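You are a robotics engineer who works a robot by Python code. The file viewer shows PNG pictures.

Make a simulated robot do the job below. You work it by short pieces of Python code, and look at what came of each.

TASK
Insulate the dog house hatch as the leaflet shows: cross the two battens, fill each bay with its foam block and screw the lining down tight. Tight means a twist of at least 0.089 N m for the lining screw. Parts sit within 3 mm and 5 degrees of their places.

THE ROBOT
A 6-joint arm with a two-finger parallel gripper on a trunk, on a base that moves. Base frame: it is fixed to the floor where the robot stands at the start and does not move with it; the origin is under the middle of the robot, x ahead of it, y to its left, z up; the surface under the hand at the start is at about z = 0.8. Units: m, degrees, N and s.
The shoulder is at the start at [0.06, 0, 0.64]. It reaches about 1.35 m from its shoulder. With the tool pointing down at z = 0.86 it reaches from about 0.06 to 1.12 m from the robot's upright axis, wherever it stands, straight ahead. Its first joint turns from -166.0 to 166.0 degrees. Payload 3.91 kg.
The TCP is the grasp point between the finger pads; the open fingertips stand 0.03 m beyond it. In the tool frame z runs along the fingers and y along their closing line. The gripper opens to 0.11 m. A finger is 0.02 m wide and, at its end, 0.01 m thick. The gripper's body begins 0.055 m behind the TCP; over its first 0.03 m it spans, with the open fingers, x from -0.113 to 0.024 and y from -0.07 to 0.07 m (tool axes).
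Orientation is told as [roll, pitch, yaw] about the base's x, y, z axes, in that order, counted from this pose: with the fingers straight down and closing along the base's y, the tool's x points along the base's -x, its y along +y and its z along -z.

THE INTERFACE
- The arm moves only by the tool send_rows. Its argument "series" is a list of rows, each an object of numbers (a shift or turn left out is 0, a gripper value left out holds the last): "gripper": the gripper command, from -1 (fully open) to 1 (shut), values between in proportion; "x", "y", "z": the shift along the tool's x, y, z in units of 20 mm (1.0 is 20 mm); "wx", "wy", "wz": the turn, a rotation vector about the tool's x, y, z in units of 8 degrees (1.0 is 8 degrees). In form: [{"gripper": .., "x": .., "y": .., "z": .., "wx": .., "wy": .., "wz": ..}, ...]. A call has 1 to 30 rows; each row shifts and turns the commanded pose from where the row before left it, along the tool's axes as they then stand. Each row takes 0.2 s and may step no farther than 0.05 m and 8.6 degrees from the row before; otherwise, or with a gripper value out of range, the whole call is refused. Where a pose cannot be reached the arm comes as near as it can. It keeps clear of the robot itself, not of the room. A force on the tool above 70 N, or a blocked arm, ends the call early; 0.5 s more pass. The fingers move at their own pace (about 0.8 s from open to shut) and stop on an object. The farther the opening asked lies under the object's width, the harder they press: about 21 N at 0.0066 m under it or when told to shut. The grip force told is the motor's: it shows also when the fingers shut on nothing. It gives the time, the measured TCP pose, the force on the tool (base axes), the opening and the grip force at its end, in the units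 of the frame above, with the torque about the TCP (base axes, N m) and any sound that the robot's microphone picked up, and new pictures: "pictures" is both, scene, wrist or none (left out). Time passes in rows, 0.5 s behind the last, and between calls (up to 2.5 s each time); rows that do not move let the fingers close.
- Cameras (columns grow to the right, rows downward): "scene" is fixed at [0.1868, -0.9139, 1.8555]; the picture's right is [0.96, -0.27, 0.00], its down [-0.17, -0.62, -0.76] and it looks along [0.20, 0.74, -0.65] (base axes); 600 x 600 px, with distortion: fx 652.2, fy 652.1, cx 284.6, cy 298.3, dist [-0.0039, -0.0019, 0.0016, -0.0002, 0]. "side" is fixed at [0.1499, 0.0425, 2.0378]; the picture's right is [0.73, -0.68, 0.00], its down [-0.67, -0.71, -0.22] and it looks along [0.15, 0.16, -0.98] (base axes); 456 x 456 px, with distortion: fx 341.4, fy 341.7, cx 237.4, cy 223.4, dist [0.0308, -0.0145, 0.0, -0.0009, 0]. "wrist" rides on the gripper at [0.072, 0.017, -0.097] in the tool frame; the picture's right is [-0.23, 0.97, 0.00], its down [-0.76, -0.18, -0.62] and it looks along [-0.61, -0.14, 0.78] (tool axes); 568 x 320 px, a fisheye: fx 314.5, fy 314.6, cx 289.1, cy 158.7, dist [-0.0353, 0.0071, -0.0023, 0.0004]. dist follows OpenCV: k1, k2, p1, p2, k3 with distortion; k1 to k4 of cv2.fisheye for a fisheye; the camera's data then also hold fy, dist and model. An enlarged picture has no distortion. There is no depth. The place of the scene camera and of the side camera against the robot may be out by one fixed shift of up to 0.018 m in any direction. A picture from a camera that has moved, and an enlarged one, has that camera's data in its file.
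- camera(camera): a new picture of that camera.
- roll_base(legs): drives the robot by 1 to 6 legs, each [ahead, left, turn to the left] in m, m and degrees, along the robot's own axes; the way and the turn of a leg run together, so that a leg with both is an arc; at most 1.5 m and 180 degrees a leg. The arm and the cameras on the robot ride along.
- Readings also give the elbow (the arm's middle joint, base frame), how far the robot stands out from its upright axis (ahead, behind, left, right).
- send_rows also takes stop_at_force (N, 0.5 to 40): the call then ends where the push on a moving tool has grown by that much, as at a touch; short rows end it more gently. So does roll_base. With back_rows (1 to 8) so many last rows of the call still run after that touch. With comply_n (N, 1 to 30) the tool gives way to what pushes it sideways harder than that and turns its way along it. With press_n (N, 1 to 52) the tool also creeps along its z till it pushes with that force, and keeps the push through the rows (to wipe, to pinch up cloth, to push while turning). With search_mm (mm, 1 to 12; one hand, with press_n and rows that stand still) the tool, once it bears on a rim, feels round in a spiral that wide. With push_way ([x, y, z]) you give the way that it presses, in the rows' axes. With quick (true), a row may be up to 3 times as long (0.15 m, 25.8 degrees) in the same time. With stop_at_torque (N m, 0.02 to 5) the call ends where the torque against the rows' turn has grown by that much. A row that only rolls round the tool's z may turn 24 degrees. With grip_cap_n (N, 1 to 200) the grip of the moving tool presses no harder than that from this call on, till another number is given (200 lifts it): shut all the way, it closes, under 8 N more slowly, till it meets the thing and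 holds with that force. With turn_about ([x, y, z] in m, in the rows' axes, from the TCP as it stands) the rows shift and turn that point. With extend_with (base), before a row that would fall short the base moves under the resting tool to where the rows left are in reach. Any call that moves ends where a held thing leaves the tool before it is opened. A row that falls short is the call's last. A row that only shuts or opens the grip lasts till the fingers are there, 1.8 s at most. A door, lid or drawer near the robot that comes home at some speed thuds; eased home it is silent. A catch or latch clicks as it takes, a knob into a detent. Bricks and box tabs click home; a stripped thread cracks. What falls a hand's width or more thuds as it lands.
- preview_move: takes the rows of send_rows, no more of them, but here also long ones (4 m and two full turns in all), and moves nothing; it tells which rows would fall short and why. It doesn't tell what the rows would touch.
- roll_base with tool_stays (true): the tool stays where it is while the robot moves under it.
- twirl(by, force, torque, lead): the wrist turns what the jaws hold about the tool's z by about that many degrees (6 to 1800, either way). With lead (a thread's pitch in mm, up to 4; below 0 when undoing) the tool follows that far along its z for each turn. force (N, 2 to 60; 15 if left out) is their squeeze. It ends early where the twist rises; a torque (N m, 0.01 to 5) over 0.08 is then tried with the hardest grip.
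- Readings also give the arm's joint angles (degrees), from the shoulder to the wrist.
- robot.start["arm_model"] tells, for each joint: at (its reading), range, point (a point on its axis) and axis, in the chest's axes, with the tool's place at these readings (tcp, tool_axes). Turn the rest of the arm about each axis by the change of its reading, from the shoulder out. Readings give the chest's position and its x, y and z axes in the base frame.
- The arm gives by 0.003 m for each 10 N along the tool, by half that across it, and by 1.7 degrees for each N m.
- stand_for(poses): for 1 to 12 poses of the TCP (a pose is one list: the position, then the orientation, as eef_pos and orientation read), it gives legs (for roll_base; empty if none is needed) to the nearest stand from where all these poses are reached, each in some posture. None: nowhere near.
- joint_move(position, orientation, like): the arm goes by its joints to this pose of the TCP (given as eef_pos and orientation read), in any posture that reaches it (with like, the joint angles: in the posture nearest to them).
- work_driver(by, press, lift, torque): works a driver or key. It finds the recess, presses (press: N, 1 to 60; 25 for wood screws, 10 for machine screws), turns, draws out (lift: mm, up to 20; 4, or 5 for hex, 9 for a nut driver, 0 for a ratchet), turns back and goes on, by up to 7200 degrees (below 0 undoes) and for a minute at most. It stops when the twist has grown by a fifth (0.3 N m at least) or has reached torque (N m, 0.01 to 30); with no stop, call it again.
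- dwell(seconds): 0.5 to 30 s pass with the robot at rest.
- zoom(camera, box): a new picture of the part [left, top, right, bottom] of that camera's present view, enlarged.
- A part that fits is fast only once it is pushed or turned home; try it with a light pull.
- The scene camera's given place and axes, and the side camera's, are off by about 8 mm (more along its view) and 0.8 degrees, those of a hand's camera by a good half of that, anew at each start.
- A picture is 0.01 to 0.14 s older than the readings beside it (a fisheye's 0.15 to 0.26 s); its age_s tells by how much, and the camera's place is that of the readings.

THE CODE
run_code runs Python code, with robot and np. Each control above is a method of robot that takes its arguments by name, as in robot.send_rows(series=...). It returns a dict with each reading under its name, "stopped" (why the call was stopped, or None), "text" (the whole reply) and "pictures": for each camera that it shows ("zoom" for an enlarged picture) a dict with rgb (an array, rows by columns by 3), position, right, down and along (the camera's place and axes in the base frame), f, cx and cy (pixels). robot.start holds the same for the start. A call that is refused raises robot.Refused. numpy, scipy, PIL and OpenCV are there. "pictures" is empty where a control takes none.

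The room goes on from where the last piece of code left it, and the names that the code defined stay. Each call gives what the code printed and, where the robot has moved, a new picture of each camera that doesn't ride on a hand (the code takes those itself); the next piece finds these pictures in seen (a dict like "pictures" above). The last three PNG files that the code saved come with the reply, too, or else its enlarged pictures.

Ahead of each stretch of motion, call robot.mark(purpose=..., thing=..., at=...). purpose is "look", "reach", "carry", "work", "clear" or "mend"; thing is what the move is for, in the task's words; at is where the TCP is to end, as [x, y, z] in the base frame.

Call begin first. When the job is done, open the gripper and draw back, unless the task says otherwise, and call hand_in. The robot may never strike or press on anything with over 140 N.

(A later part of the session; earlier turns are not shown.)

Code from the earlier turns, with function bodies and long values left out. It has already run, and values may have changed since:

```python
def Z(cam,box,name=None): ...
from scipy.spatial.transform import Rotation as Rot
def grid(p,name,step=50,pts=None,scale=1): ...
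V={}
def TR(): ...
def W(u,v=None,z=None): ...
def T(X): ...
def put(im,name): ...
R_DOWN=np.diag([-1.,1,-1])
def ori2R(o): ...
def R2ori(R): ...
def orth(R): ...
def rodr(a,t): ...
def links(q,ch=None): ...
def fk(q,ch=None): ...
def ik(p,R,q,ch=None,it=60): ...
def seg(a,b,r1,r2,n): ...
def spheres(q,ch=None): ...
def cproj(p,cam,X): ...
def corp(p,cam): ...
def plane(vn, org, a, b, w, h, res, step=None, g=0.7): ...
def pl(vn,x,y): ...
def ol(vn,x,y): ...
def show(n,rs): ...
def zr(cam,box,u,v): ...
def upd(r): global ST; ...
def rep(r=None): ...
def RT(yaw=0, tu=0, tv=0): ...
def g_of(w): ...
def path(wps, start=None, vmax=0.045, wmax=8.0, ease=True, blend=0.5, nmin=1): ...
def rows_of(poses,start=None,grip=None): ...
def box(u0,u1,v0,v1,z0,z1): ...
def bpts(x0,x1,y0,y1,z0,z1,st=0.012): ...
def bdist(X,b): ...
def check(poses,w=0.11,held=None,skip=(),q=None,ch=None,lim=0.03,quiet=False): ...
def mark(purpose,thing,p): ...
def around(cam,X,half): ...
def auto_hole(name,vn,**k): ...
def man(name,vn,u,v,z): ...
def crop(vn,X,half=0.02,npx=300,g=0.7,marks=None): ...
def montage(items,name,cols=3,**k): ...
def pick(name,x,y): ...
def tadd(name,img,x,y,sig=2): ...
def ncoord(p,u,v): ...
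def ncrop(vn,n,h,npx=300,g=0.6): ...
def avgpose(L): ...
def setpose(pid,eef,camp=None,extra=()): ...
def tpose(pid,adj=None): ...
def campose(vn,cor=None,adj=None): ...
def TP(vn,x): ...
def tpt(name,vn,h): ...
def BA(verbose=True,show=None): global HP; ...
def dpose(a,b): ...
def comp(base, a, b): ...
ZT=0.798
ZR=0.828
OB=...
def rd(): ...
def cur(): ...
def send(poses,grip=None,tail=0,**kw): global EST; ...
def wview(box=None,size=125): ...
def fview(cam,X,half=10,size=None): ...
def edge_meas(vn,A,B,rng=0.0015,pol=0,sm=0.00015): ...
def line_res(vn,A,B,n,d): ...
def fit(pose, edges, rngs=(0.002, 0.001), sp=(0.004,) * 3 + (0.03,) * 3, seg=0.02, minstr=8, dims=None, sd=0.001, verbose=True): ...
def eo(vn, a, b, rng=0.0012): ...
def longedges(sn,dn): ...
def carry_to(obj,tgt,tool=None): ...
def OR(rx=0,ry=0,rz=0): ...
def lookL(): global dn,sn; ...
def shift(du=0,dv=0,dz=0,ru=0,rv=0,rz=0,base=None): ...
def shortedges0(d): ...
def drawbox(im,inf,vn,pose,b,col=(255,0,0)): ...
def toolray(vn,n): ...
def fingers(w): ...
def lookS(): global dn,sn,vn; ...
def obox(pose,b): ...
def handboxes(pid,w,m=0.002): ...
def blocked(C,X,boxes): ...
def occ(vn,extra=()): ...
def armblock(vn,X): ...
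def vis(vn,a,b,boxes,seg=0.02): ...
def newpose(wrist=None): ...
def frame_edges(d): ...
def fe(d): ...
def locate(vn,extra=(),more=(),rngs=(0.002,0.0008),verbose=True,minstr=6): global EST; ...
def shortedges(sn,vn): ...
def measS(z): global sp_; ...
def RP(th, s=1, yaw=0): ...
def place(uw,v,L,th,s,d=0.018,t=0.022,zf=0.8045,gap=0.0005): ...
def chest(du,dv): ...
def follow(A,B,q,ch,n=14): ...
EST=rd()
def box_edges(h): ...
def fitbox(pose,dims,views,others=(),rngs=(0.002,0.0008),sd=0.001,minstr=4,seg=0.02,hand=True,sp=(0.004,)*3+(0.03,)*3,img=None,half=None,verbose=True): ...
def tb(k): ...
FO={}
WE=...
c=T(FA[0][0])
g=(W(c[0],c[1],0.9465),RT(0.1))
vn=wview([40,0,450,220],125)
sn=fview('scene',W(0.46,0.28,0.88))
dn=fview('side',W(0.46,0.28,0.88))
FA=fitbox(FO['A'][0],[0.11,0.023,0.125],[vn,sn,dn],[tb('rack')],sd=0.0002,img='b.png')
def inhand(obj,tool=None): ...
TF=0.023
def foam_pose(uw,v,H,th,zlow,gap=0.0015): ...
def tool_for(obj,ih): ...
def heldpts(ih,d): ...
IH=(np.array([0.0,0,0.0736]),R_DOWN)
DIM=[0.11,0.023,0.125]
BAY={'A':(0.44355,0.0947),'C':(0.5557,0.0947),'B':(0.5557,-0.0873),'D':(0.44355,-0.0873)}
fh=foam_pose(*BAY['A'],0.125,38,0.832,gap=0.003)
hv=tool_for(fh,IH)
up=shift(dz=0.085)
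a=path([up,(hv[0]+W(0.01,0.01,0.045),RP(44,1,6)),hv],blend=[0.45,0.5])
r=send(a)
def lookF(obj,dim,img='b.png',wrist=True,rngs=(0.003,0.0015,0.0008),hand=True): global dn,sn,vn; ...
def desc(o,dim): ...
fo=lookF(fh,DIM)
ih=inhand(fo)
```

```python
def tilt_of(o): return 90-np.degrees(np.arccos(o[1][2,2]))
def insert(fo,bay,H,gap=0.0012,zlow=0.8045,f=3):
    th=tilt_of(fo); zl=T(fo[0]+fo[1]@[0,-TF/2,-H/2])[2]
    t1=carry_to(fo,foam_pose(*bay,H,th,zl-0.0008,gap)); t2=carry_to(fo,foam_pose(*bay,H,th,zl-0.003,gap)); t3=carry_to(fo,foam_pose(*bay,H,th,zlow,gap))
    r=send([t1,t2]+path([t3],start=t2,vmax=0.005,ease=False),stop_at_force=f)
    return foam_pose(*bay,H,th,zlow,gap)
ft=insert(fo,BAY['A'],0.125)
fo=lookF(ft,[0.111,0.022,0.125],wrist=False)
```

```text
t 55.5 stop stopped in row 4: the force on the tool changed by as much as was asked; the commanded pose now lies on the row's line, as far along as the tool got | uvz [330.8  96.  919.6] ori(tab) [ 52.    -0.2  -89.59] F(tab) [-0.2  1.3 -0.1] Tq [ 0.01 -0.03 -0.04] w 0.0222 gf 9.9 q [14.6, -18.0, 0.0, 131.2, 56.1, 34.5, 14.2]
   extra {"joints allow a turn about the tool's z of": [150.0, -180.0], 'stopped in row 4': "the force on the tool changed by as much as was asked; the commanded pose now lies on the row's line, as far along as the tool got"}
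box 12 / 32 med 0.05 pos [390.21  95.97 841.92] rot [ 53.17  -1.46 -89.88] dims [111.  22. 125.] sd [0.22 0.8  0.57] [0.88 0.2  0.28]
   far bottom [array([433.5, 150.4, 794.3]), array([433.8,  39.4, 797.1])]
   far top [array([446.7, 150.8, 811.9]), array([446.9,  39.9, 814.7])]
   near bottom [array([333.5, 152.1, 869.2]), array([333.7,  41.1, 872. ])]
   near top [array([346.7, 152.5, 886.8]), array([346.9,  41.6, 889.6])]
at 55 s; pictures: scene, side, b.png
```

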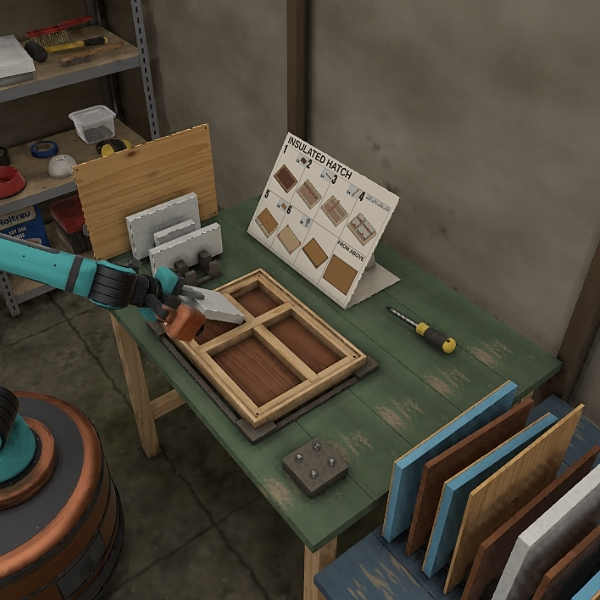

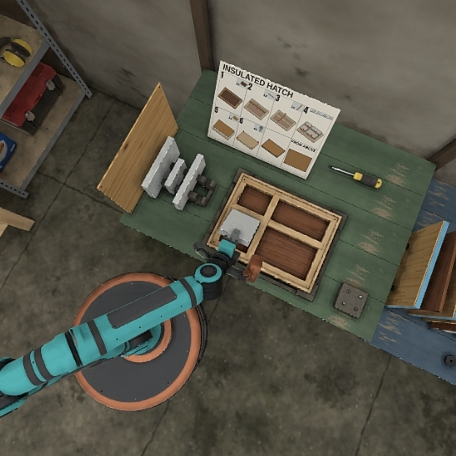

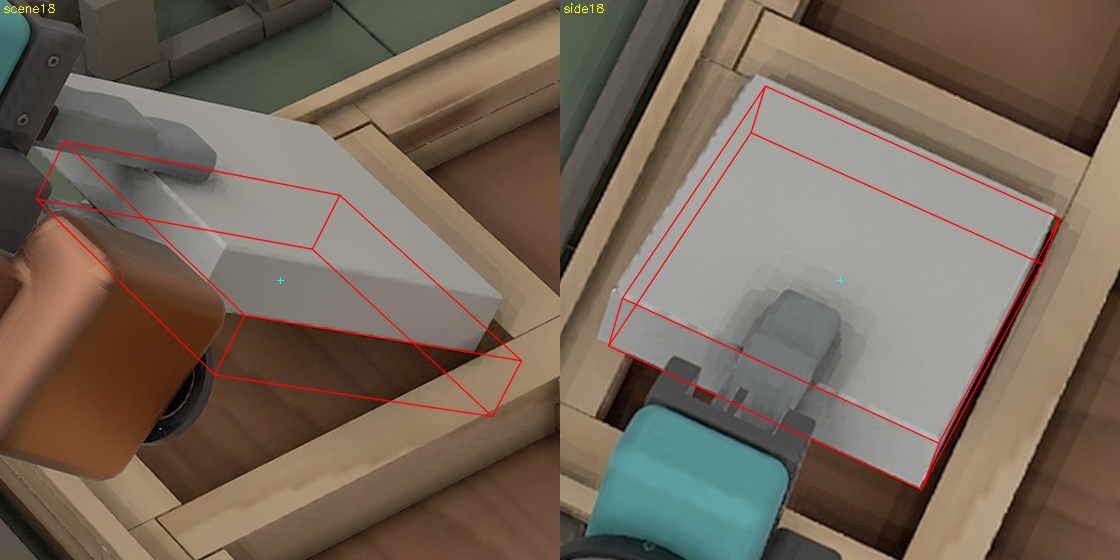

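```python
RAILS=[(W(0.4357,-0.0187+s*0.185,0.816),TR(),np.array([0.15,0.015,0.012])) for s in (1,-1)]+[(W(0.4357+s*0.135,-0.0187,0.816),TR(),np.array([0.015,0.2,0.012])) for s in (1,-1)]+[(W(0.45545,-0.0187,0.816),TR(),np.array([0.012,0.17,0.012])),(W(0.4357,0.0262,0.816),TR(),np.array([0.12,0.012,0.012]))]
f=fitbox(foam_pose(0.44355,0.096,0.125,37.5,0.828),[0.111,0.022,0.125],[sn,dn],RAILS,rngs=(0.003,0.0015,0.0008),sd=0.0005,img='b.png'); fo=f[0]; desc(fo,f[1])
montage([(k,fo[0]+fo[1]@[x*0.0555,0,-0.0625]) for k in (sn,dn) for x in (-1,1)],'a.png',cols=4,half=0.025,npx=330)
```

```text
box 33 / 34 med 0.07 pos [385.16  95.95 874.71] rot [ 53.02   0.03 -89.91] dims [111.8  21.4 125.3] sd [0.16 0.14 0.27] [0.16 0.22 0.1 ]
   far bottom [array([428.7, 151.9, 828.5]), array([428.9,  40.2, 828.5])]
   far top [array([441.5, 152. , 845.6]), array([441.7,  40.2, 845.5])]
   near bottom [array([328.6, 151.7, 903.9]), array([328.8,  39.9, 903.8])]
   near top [array([341.5, 151.8, 921. ]), array([341.6,  40. , 920.9])]
at 55 s; pictures: b.png, a.png
```

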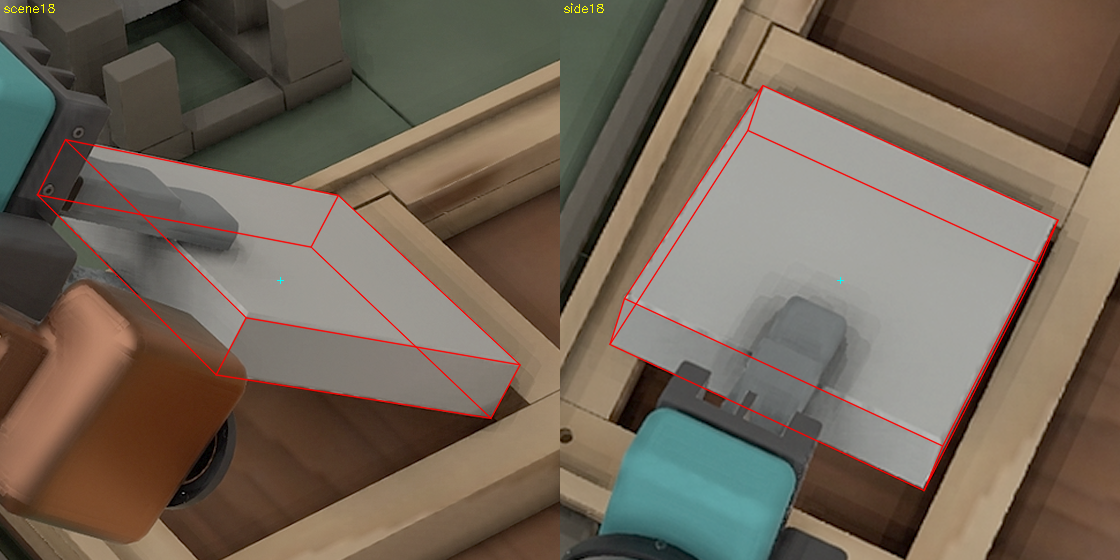

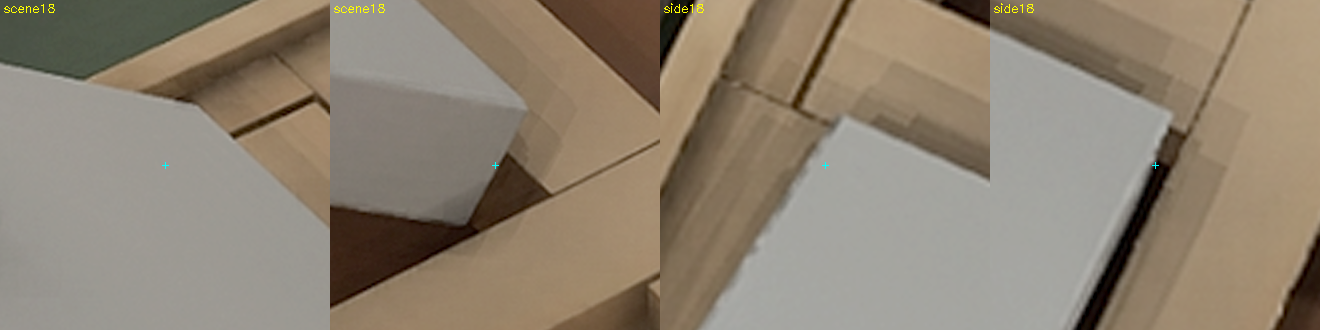

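```python
a=[shift(0.0004,-0.0008,-0.0005),shift(0.0008,-0.0013,-0.0015),shift(0.0008,-0.0013,-0.003)]+[shift(0.0008,-0.0013,-z) for z in (0.007,0.012,0.017,0.021,0.0235)]
z0=T(cur()[0])[2]
r=send(a,stop_at_force=4)
def pred(obj,p0): return (obj[0]+cur()[0]-p0,obj[1])
DA=[0.1115,0.0215,0.1253]
fo=lookF((fo[0]+W(0.0008,-0.0013,T(cur()[0])[2]-z0),fo[1]),DA,wrist=False)
```

```text
t 57.0 stop stopped in row 5: the force on the tool changed by as much as was asked; the commanded pose now lies on the row's line, as far along as the tool got | uvz [331.5  95.3 917.8] ori(tab) [ 52.2    0.   -89.79] F(tab) [ 0.2 -0.6  0.9] Tq [ 0.   -0.13 -0.05] w 0.0222 gf 10.4 q [14.7, -17.8, 0.0, 131.3, 56.5, 34.4, 14.0]
   extra {"joints allow a turn about the tool's z of": [160.0, -180.0], 'stopped in row 5': "the force on the tool changed by as much as was asked; the commanded pose now lies on the row's line, as far along as the tool got"}
box 33 / 34 med 0.06 pos [385.85  95.54 873.96] rot [ 53.21   0.67 -89.82] dims [111.5  21.4 125.4] sd [0.13 0.11 0.23] [0.12 0.14 0.09]
   far bottom [array([429.4, 152. , 828.5]), array([429.8,  40.5, 827.2])]
   far top [array([442.3, 151.8, 845.7]), array([442.6,  40.3, 844.4])]
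   near bottom [array([329.1, 150.8, 903.5]), array([329.4,  39.3, 902.2])]
   near top [array([341.9, 150.6, 920.7]), array([342.3,  39.1, 919.4])]
at 57 s; pictures: scene, side, b.png
```

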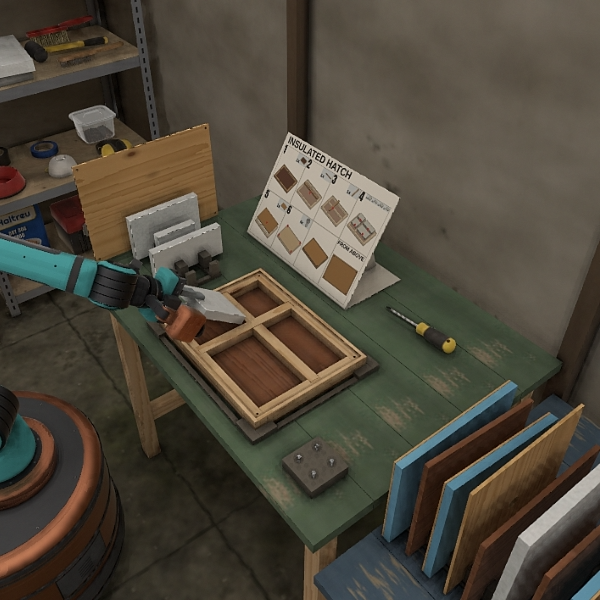

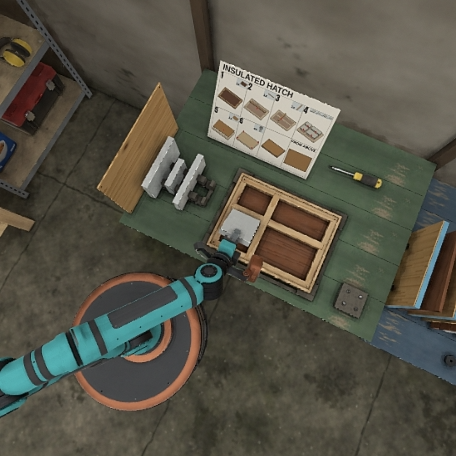

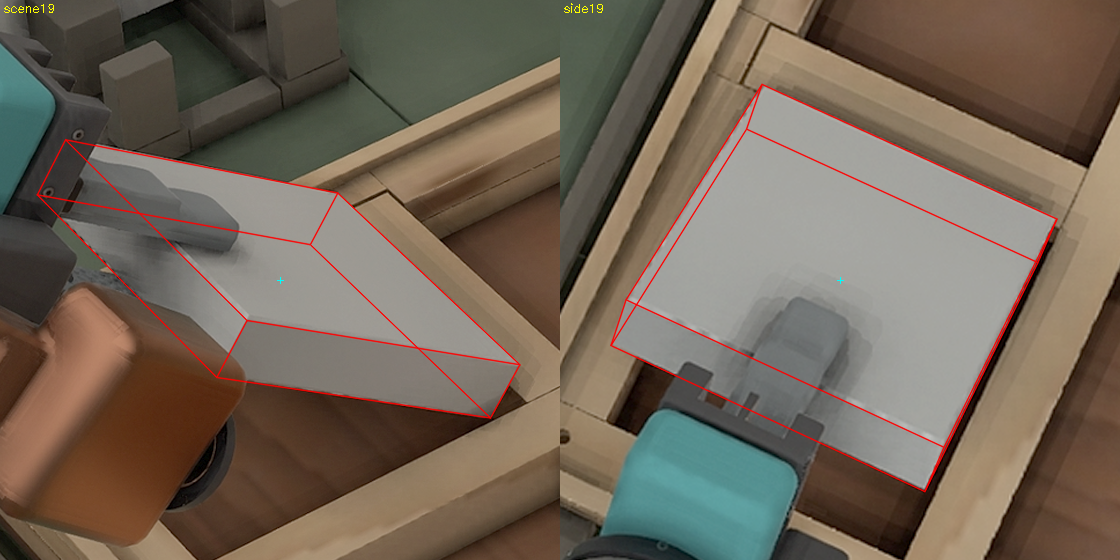

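```python
def fp2(uw,v,H,th,zlow,gap=0.0012,roll=0,yaw=0):
    c,R=foam_pose(uw,v,H,th,zlow,gap); piv=c+R@[0,-TF/2,-H/2]; D=TR()@Rot.from_euler('xz',[roll,yaw],degrees=True).as_matrix()@TR().T
    return piv+D@(c-piv),D@R
TF=0.0215; H=0.1253; th=tilt_of(fo)
seq=[(0.0955,0.8283,1.4),(0.0942,0.8282,1.8),(0.0940,0.8275,1.8),(0.0942,0.825,1.5),(0.0945,0.821,0.8),(0.0945,0.816,0.2),(0.0945,0.811,0),(0.0945,0.807,0),(0.0945,0.805,0)]
a=[carry_to(fo,fp2(0.44355,v,H,th,z,0.0015,ro)) for v,z,ro in seq]
mark('mend','foam block',a[-1][0])
p0=cur()[0]
r=send(a,stop_at_force=5)
fo=lookF(pred((fo[0],fp2(0.44355,0.0945,H,th,0.805)[1]),p0),DA,wrist=False)
```

```text
t 58.7 stop stopped in row 6: the force on the tool changed by as much as was asked; the commanded pose now lies on the row's line, as far along as the tool got | uvz [330.1  91.  916.2] ori(tab) [ 52.     0.8  -89.99] F(tab) [ 0.3 -0.2  0.2] Tq [ 0.04 -0.08 -0.02] w 0.0222 gf 10.5 q [15.1, -17.7, 0.0, 131.2, 56.5, 34.9, 14.3]
   extra {"joints allow a turn about the tool's z of": [160.0, -180.0], 'stopped in row 6': "the force on the tool changed by as much as was asked; the commanded pose now lies on the row's line, as far along as the tool got"}
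box 32 / 34 med 0.05 pos [384.26  93.93 873.02] rot [ 53.13   1.63 -89.67] dims [111.6  21.3 125.3] sd [0.14 0.14 0.25] [0.13 0.13 0.1 ]
   far bottom [array([427.6, 151.2, 828.4]), array([428.2,  39.8, 825.3])]
   far top [array([440.5, 150.8, 845.6]), array([441.2,  39.4, 842.5])]
   near bottom [array([327.4, 148.5, 903.6]), array([328. ,  37.1, 900.4])]
   near top [array([340.3, 148.1, 920.8]), array([340.9,  36.6, 917.6])]
at 59 s; pictures: scene, side, b.png
```

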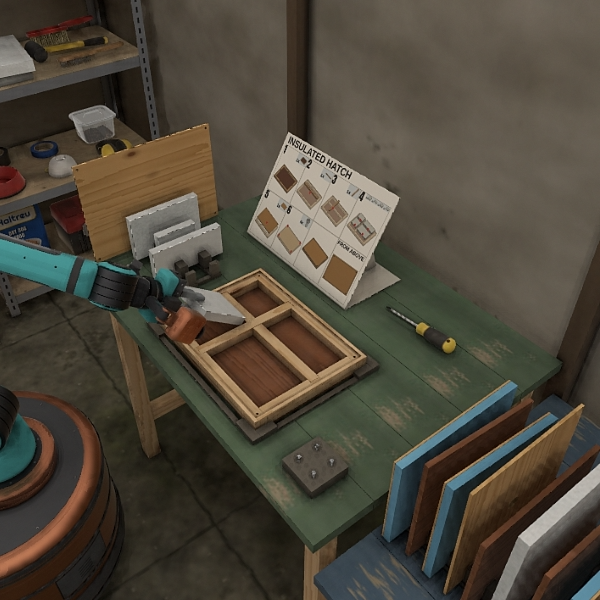

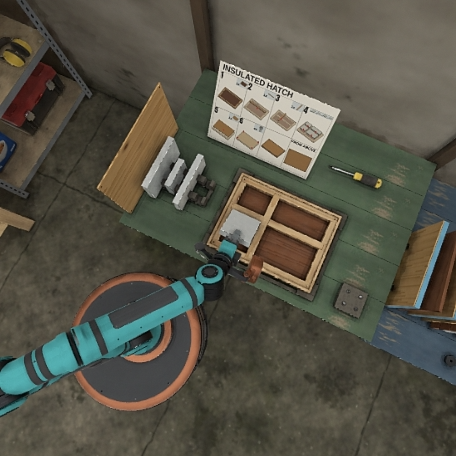

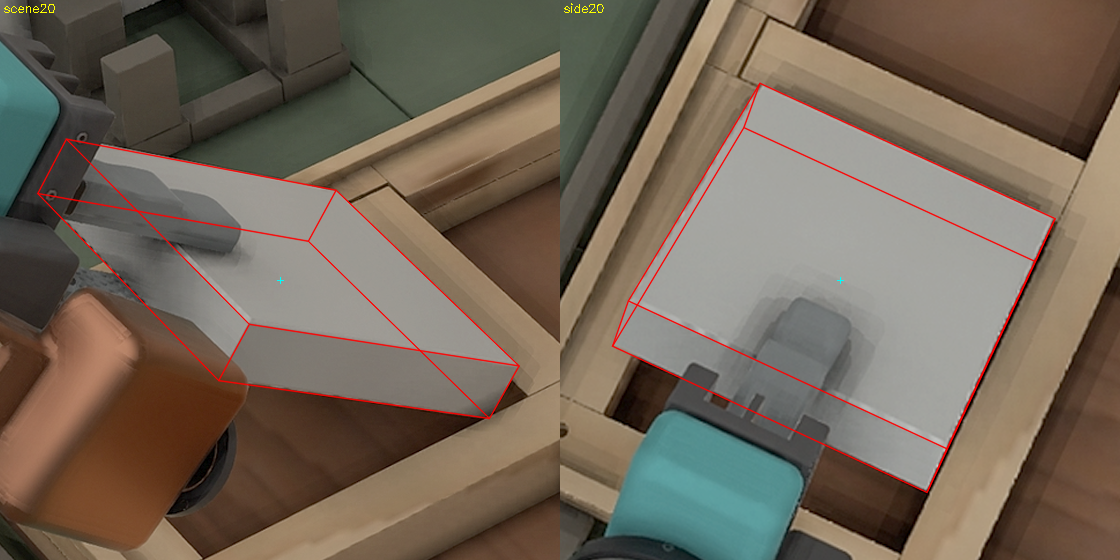

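```python
a=[shift(0,0,0.0014),shift(0.0008,-0.0012,0.0014)]
p0=cur()[0]
r=send(a)
fo=lookF((fo[0]+W(0.0008,-0.0012,0.001),fo[1]),DA,wrist=False)
```

```text
t 59.4 stop None | uvz [331.2  90.8 917.2] ori(tab) [ 51.7    0.3  -89.89] F(tab) [-0.3  0.3  0.6] Tq [0.02 0.03 0.03] w 0.0222 gf 10.5 q [15.0, -17.5, 0.0, 131.0, 55.9, 34.8, 14.7]
   extra {"joints allow a turn about the tool's z of": [160.0, -180.0]}
box 32 / 32 med 0.06 pos [385.21  92.43 872.88] rot [ 52.56   1.22 -89.52] dims [111.5  21.4 125.3] sd [0.15 0.14 0.23] [0.12 0.13 0.1 ]
   far bottom [array([427.9, 149.5, 827.5]), array([428.9,  38. , 825.1])]
   far top [array([441. , 149.3, 844.5]), array([442. ,  37.8, 842.1])]
   near bottom [array([328.5, 147.1, 903.6]), array([329.4,  35.6, 901.2])]
   near top [array([341.5, 146.8, 920.7]), array([342.5,  35.3, 918.3])]
at 60 s; pictures: scene, side, b.png
```

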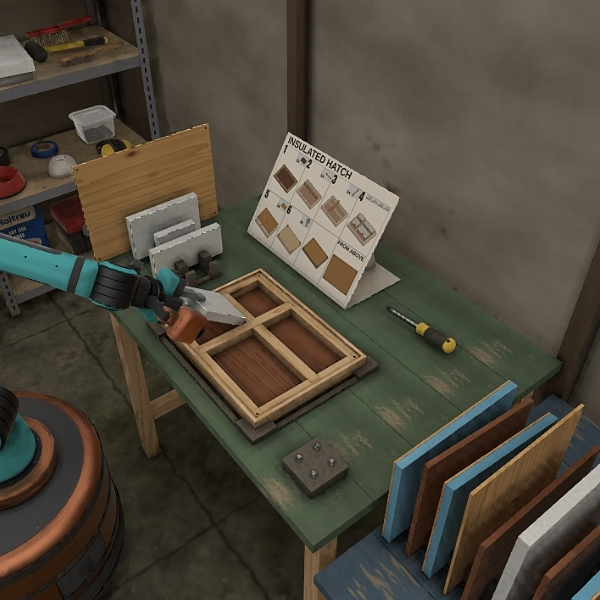

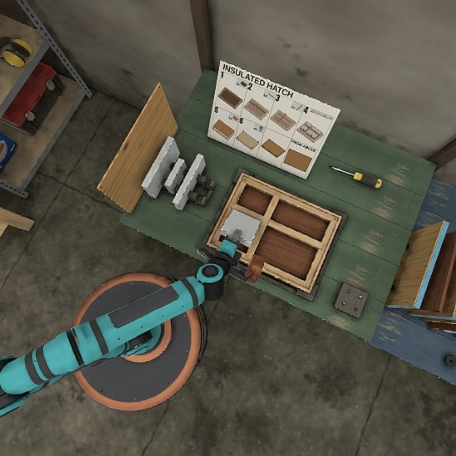

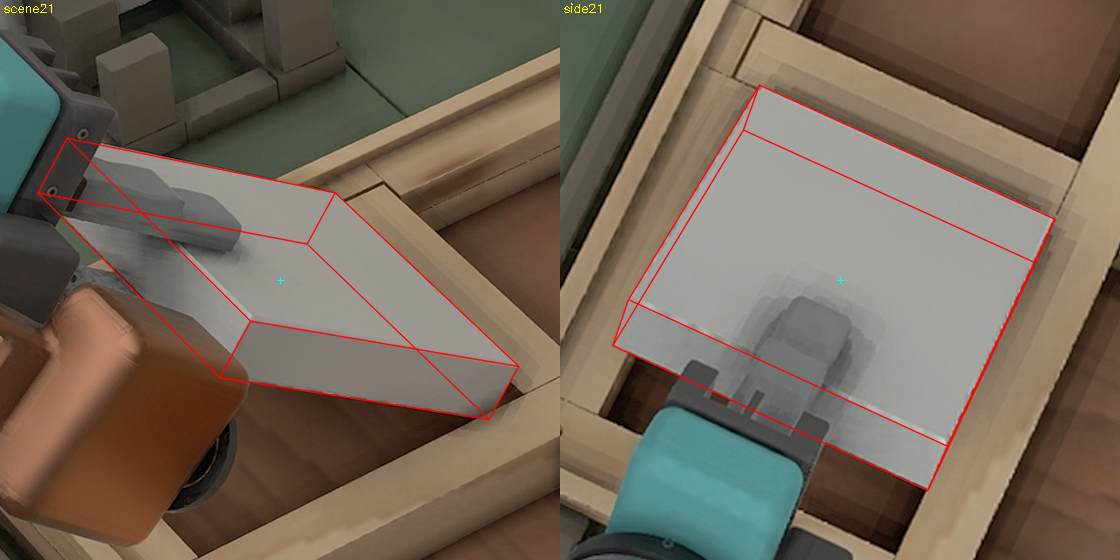

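```python
th=tilt_of(fo)
seq=[(0.0938,0.8245,1.0,0.4),(0.094,0.8215,0.4,0.2),(0.0943,0.8175,0,0),(0.0944,0.8125,0,0),(0.0944,0.808,0,0),(0.0944,0.8052,0,0)]
a=[carry_to(fo,fp2(0.44355,v,H,th,z,0.0015,ro,ya)) for v,z,ro,ya in seq]
mark('carry','foam block',a[-1][0])
t0=cur()
r=send(a,stop_at_force=5)
def moved(obj,t0,t1=None):
    t1=t1 or cur(); D=t1[1]@t0[1].T; return t1[0]+D@(obj[0]-t0[0]),D@obj[1]
fo=lookF(moved(fo,t0),DA,wrist=False)
```

```text
t 61.3 stop None | uvz [331.2  94.8 895.7] ori(tab) [ 52.1   -1.   -90.49] F(tab) [-0.7  0.3  0.4] Tq [-0.01  0.   -0.01] w 0.0222 gf 10.4 q [14.2, -17.2, 0.0, 133.2, 59.0, 31.6, 10.6]
   extra {"joints allow a turn about the tool's z of": [160.0, -180.0]}
box 29 / 30 med 0.06 pos [385.31  94.2  851.8 ] rot [ 52.78  -0.15 -90.04] dims [111.9  21.2 125.3] sd [0.16 0.12 0.21] [0.12 0.15 0.13]
   far bottom [array([428.7, 149.8, 805.2]), array([428.7,  38.3, 805.5])]
   far top [array([441.7, 149.8, 822.3]), array([441.7,  38.3, 822.6])]
   near bottom [array([329. , 150.1, 881. ]), array([328.9,  38.6, 881.3])]
   near top [array([342. , 150.1, 898.1]), array([341.9,  38.6, 898.4])]
at 61 s; pictures: scene, side, b.png
```

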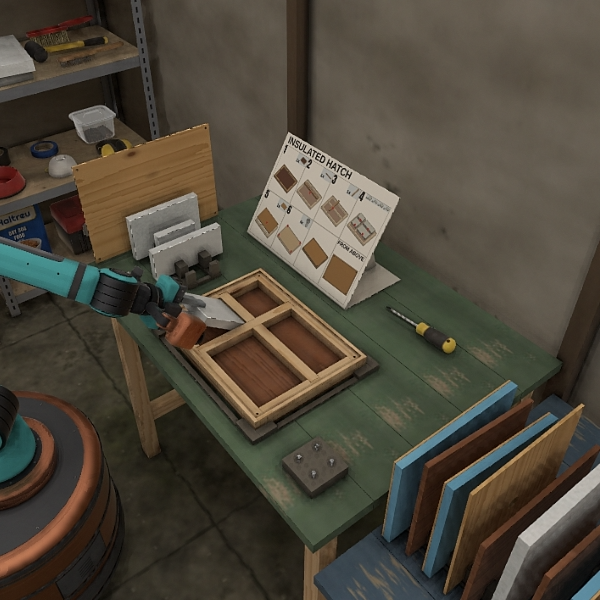

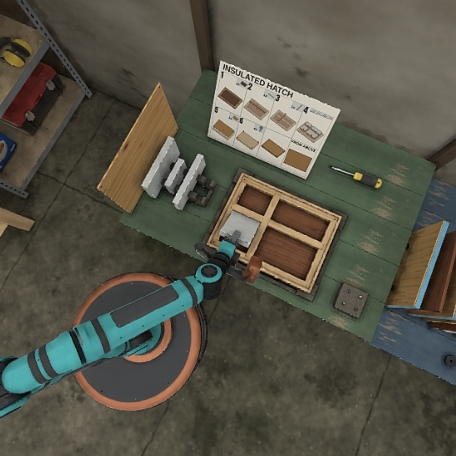

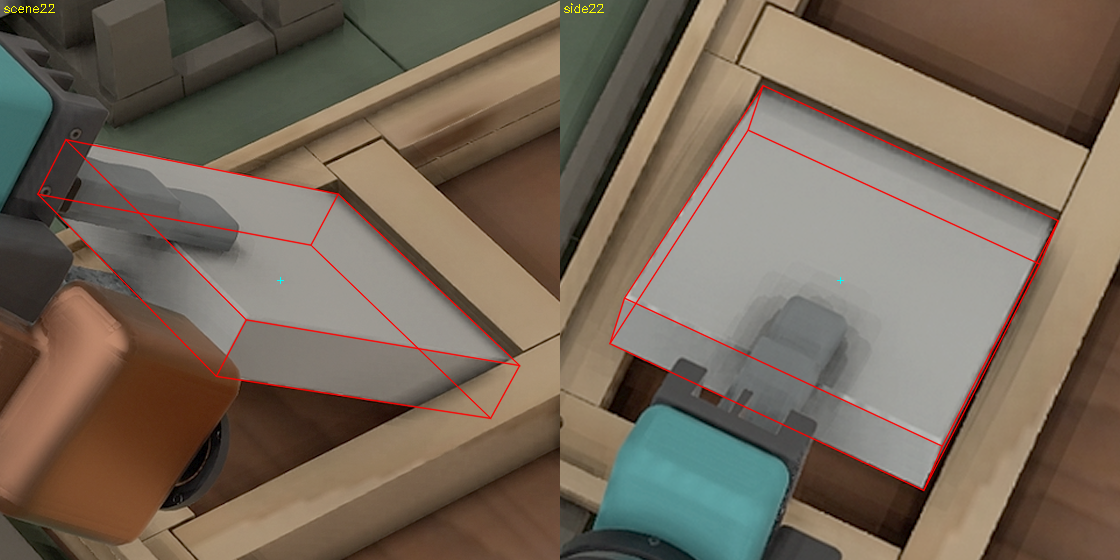

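```python
for k in ('w16','w17'):
    pw=V[k]['tiles'][-1]
    for u,v in [(460,42),(575,14)]:
        o,d=toolray(k,ncoord(pw,u/2-0.25,v/2-0.25)); print(k,(o+d*(0.0555-o[0])/d[0])*1e3)
ims=[]
tp=tpose(V[sn]['pid'])
for k in (sn,dn):
    im,inf=crop(k,TP(k,[0,0,-0.005]),half=0.06,npx=600)
    for b in [(-.01,.01,0.011,0.0195,0.005,0.03),(-.01,.01,-0.0195,-0.011,0.005,0.03),(-0.023,0.023,-0.0545,0.0545,-0.072,-0.054)]: drawbox(im,inf,k,tp,b)
    drawbox(im,inf,k,fo,(-0.0557,0.0557,-0.0107,0.0107,-0.0626,0.0626),(0,255,0))
    ims.append(im)
put(np.hstack(ims),'a.png')
```

```text
w16 [ 55.5    -11.6154  13.798 ]
w16 [55.5    11.2851 12.9578]
w17 [ 55.5    -11.6274  13.8223]
w17 [55.5    11.2805 12.9785]
at 61 s; pictures: a.png
```

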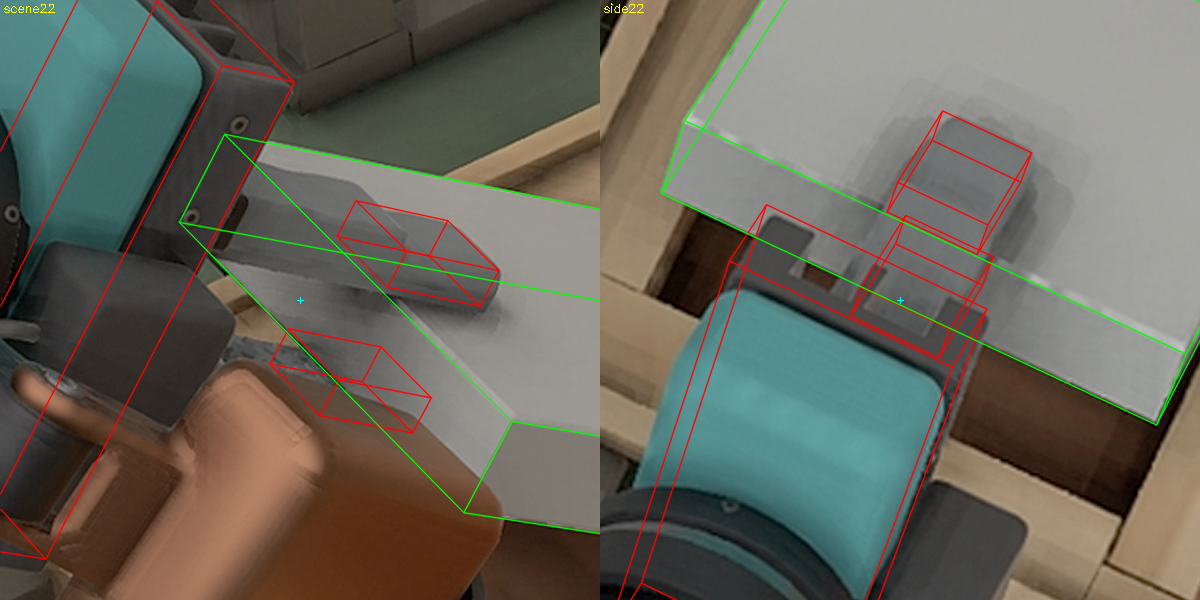

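```python
def letdown(fo,bay,H,ihz=0.071,phi_end=16,w=0.036):
    global EST
    Rt=cur()[1]; EST=(fo[0]-Rt@np.array([0,0,ihz]),Rt)
    th0=tilt_of(fo); zt=Rt[:,2]; d0=0.03-(ihz-H/2); v=T(EST[0])[1]
    def E(phi,gap): a=np.radians(phi); return W(bay[0]-gap-TF*np.sin(a)-H*np.cos(a),v,0.8043+H*np.sin(a))
    def tool(tip,w): return tip-Rt@np.array([0,-w/2,0.03]),Rt
    tip0=EST[0]+Rt@np.array([0,-0.011,0.03])
    a=[tool(tip0-Rt[:,1]*0.001,0.029),tool(tip0-Rt[:,1]*0.002,w)]
    for t in (0.2,0.45,0.7,0.9,1.0):
        a.append(tool(E(th0+(phi_end-th0)*t,0.0012)+zt*(d0+(0.004-d0)*t),w))
    tip=E(phi_end,0.0012)+zt*0.004
    a+=[tool(tip-zt*0.006,w),tool(tip-zt*0.012,w)]
    print('tip end',T(tip)*1e3,T(tip-zt*0.012)*1e3)
    return a,[g_of(0.029),g_of(w)]+[None]*(len(a)-2)
a,gr=letdown(fo,BAY['A'],0.1255)
OB['frame']=box(0.286,0.586,-0.219,0.182,ZT,0.828); OB['lipN']=box(0.2857,0.2937,-0.219,0.182,ZT,0.833)
check(a,w=0.036,lim=0.02)
mark('work','foam block',a[-1][0])
r=send(a,grip=gr)
ft=foam_pose(*BAY['A'],0.1255,11.3,0.8043,0.003)
fo=lookF(ft,DA,wrist=True); grid(V[vn]['tiles'][-1],'a.png',scale=2)
```

```text
tip end [318.9413  95.3707 836.4357] [309.4737  95.5803 843.806 ]
9 rows; q end [ 17. -19.   0. 137.  62.  33.   5.] min [ 14. -19.   0. 133.  58.  31.   4.] max [ 17. -17.   0. 137.  64.  33.  11.] maxstep 2.0
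  near: {'fing-frame': (1, 6), 'fing-lipN': (8, 6), 'fing-jig': (18, 6)}
t 63.6 stop None | uvz [299.9  95.  877.7] ori(tab) [ 52.1   -0.9  -90.29] F(tab) [-0.5 -0.4 -0.3] Tq [-0.02  0.01  0.  ] w 0.0361 gf 0.1 q [17.2, -19.2, 0.0, 136.7, 61.9, 33.2, 5.7]
   extra {"joints allow a turn about the tool's z of": [160.0, -170.0]}
locate 44 med 0.08 adj [-0.27 -0.18 -1.62] [-0.12 -0.27 -0.07] sd [0.37 0.5  0.4 ] -> tcp [300.16  94.15 876.27] [ 52.41  -1.04 -90.48]
box 22 / 35 med 0.16 pos [376.02  94.64 829.98] rot [ 77.2   -0.12 -90.22] dims [111.6  21.5 125.3] sd [0.18 0.3  0.51] [0.24 0.29 0.14]
   far bottom [array([434.9, 150.1, 805.5]), array([434.5,  38.6, 805.7])]
   far top [array([439.7, 150.1, 826.5]), array([439.3,  38.6, 826.7])]
   near bottom [array([312.8, 150.6, 833.3]), array([312.3,  39.1, 833.5])]
   near top [array([317.5, 150.7, 854.2]), array([317.1,  39.2, 854.5])]
at 64 s; pictures: scene, side, b.png, a.png
```

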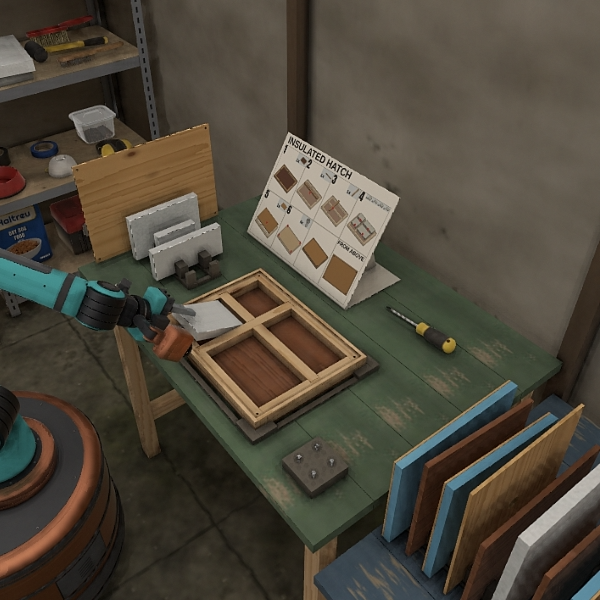

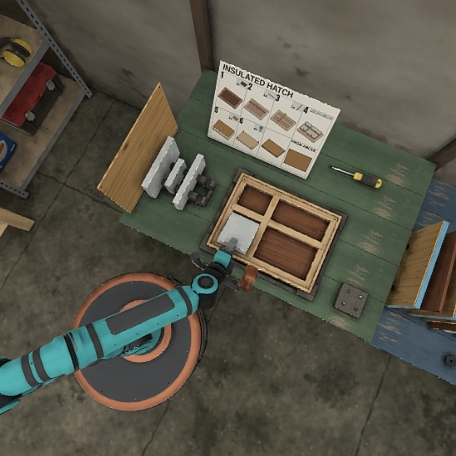

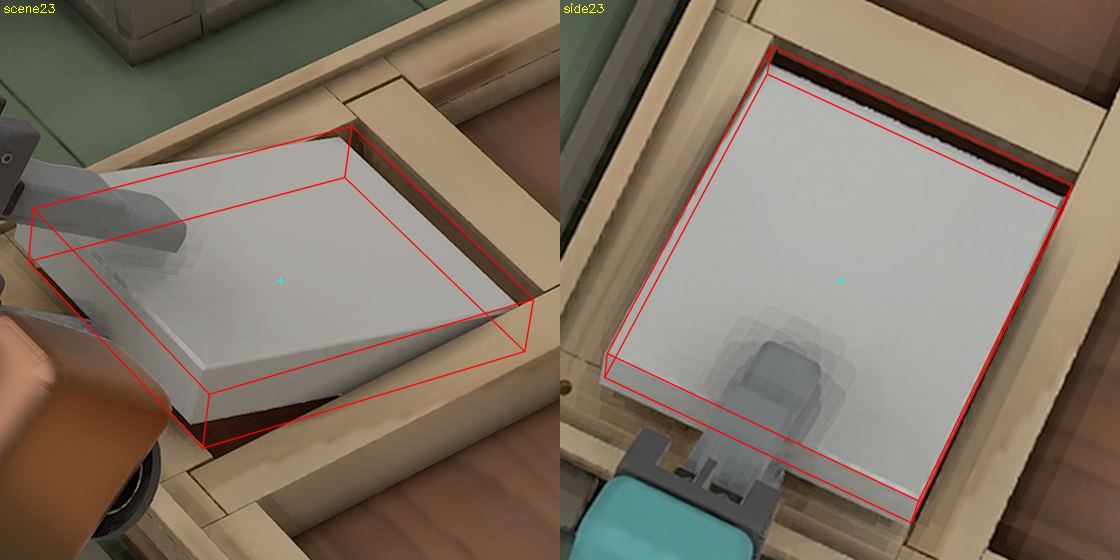

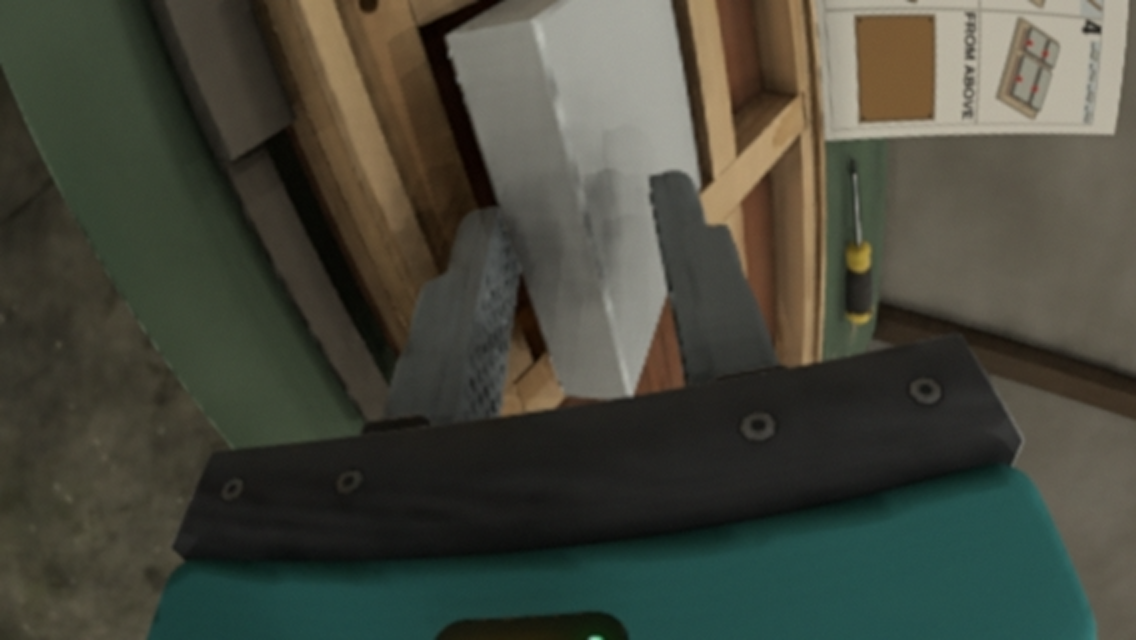

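```python
f=fitbox(foam_pose(*BAY['A'],0.1255,18,0.8043,0.008),DA,[sn,dn,vn],RAILS,rngs=(0.003,0.0015,0.0008),sd=0.0003,img='b.png'); fo=f[0]; desc(fo,f[1])
p,R=cur(); print('tip',T(p+R@[0,-0.018,0.03])*1e3, 'edge in tool',R.T@(fo[0]+fo[1]@[0,-0.0107,0.0627]-p)*1e3)
Z('wrist',[210,70,330,190],'a.png')
```

```text
box 45 / 59 med 0.07 pos [371.05  93.03 837.45] rot [ 70.78  -0.21 -89.88] dims [113.1  20.4 125.1] sd [0.11 0.17 0.17] [0.16 0.1  0.08]
   far bottom [array([426.6, 149.6, 807. ]), array([426.9,  36.5, 807.4])]
   far top [array([433.4, 149.7, 826.3]), array([433.6,  36.6, 826.7])]
   near bottom [array([308.5, 149.5, 848.2]), array([308.7,  36.4, 848.6])]
   near top [array([315.2, 149.6, 867.5]), array([315.5,  36.5, 867.9])]
tip [312.9457  93.4526 843.711 ] edge in tool [ -0.6352 -17.4359  23.7378]
at 64 s; pictures: b.png, a.png
```

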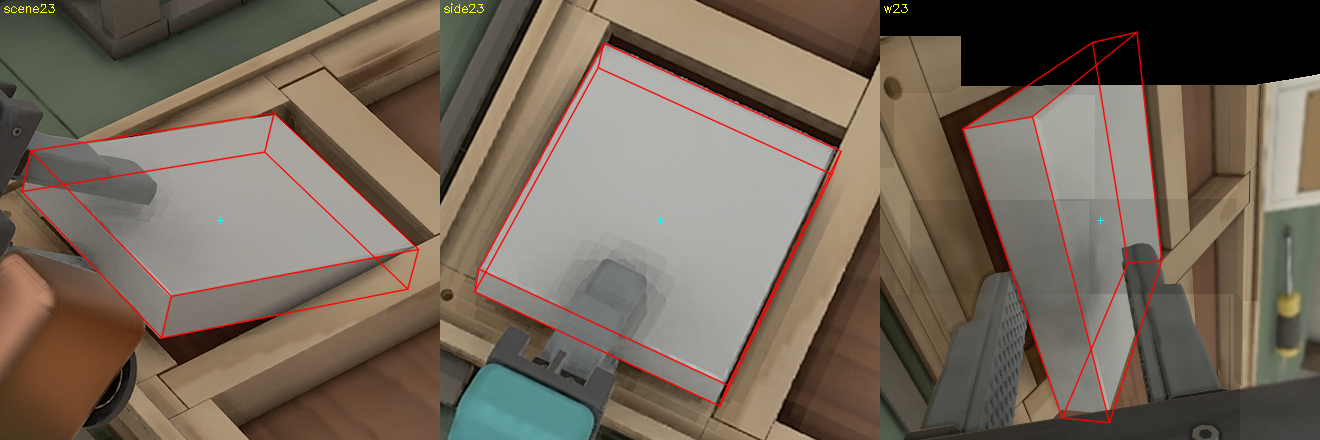

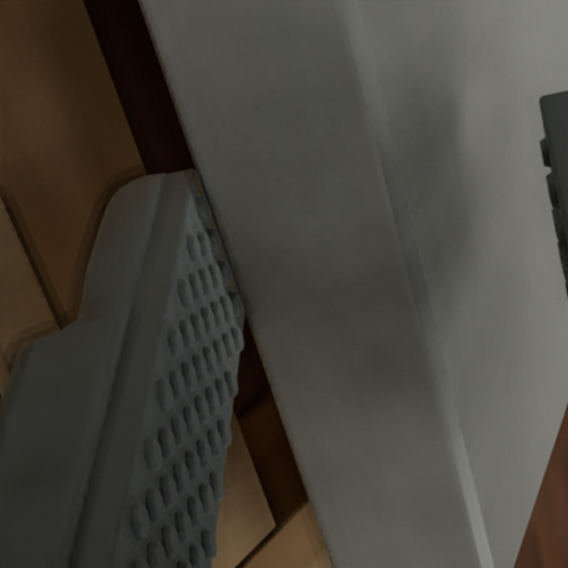

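```python
def tool_by(pt,local,th,R0=None):
    R=RP(th,1); return pt-R@np.array(local),R
p,R=cur(); E0=T(p+R@[0,-0.018,0.025]); print(E0*1e3)
v=0.0945
seq=[(E0[0]+0.001,E0[2],42,0.042),(0.3115,0.8455,49,0.048),(0.3145,0.8420,55,0.05),(0.3165,0.8395,60,0.05),(0.3165,0.8395,60,0.05),(0.3080,0.8400,60,0.05)]
a=[tool_by(W(u,v,z),[0,-w/2,0.025],th) for u,z,th,w in seq]
check(a,w=0.05,lim=0.02)
r=send(a,grip=[g_of(s[3]) for s in seq])
ft=foam_pose(*BAY['A'],0.1255,11.3,0.8043,0.003)
fo=lookF(ft,DA,wrist=True); grid(V[vn]['tiles'][-1],'a.png',scale=2)
```

```text
[308.9842  93.5408 846.7604]
6 rows; q end [ 11. -14.   0. 128.  23.  43.  44.] min [ 10. -18.   0. 127.  23.  34.  15.] max [ 16. -13.   0. 135.  53.  43.  44.] maxstep 14.0
  near: {'fing-frame': (3, 3), 'fing-lipN': (7, 5), 'fing-jig': (20, 3)}
t 65.4 stop None | uvz [315.7  94.5 874.9] ori(tab) [ 29.6    0.   -89.99] F(tab) [0.5 0.4 0.2] Tq [ 0.04 -0.01  0.02] w 0.0504 gf 0.1 q [10.8, -14.3, 0.0, 127.4, 22.5, 43.7, 44.1]
   extra {"joints allow a turn about the tool's z of": [130.0, -210.0]}
locate 47 med 0.06 adj [-0.68 -0.66 -0.19] [-0.17 -0.31  0.03] sd [0.23 0.39 0.28] -> tcp [316.23  93.63 874.62] [ 30.02  -0.18 -90.06]
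box 22 / 25 med 0.03 pos [378.74  95.32 819.61] rot [ 86.74   0.27 -89.58] dims [111.5  21.5 125.2] sd [0.22 0.18 0.8 ] [0.24 0.67 0.1 ]
   far bottom [array([440.3, 151.6, 805.6]), array([441.1,  40.1, 805.1])]
   far top [array([441.5, 151.5, 827. ]), array([442.3,  40. , 826.5])]
   near bottom [array([315.2, 150.6, 812.7]), array([316. ,  39.1, 812.2])]
   near top [array([316.4, 150.5, 834.2]), array([317.2,  39.1, 833.7])]
at 65 s; pictures: scene, side, b.png, a.png
```

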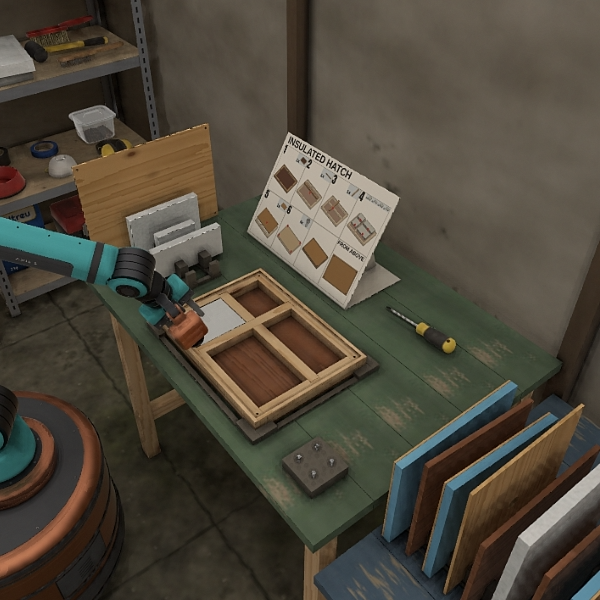

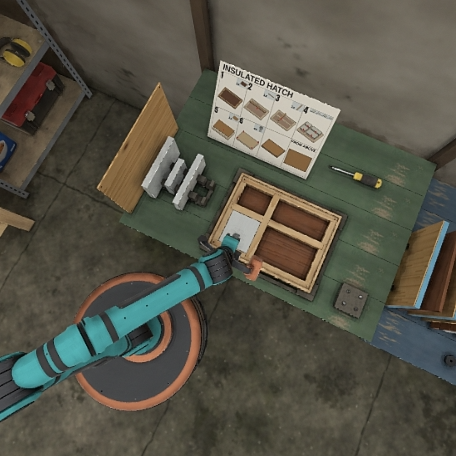

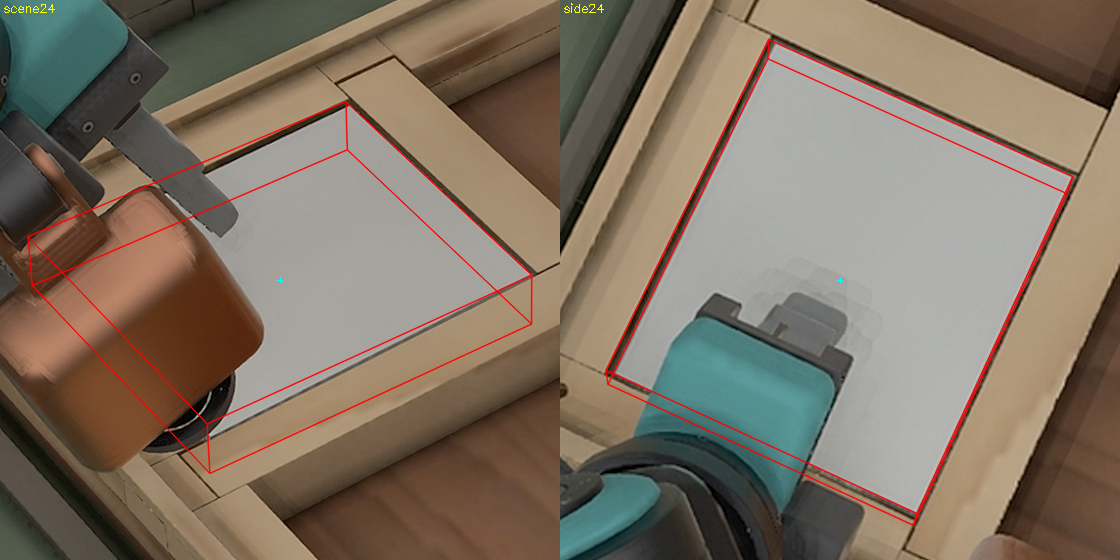

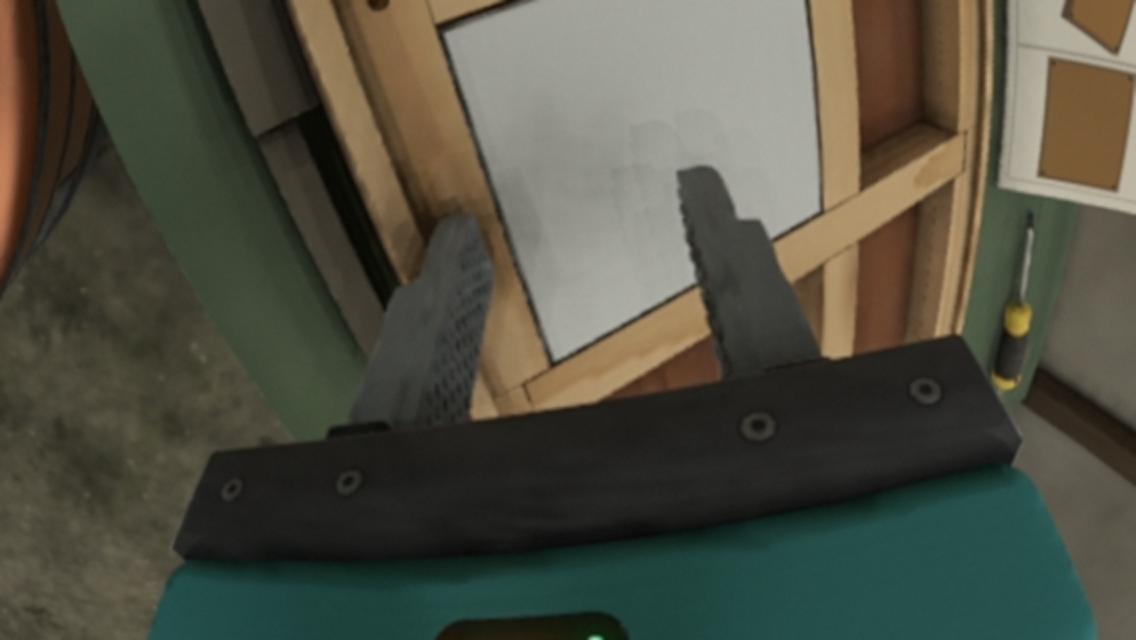

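```python
def pickfoam(k,u,v,ztop,via,ov=0.016):
    g=(W(u,v,ztop+0.03-ov),RT(0))
    a=path(via+[(W(u,v,ztop+0.085),RT(0)),g],vmax=0.04,blend=0.5)
    check(a,w=0.042,lim=0.02)
    mark('reach','foam block',g[0]); return a
a=pickfoam('B',0.4604,0.3347,0.8945,[shift(-0.003,0.002,0.045),(W(0.41,0.27,0.975),RT(-22,0,-6))])
```

```text
16 rows; q end [-23.   2.   0. 106.  -0.  73.   1.] min [-23. -16.   0. 101.  -0.  45.   1.] max [ 11.   2.   0. 126.  22.  78.  45.] maxstep 5.0
  near: {'fing-B': (9, 14), 'fing-C': (13, 15)}
at 65 s; pictures: none, as the robot has not moved
```

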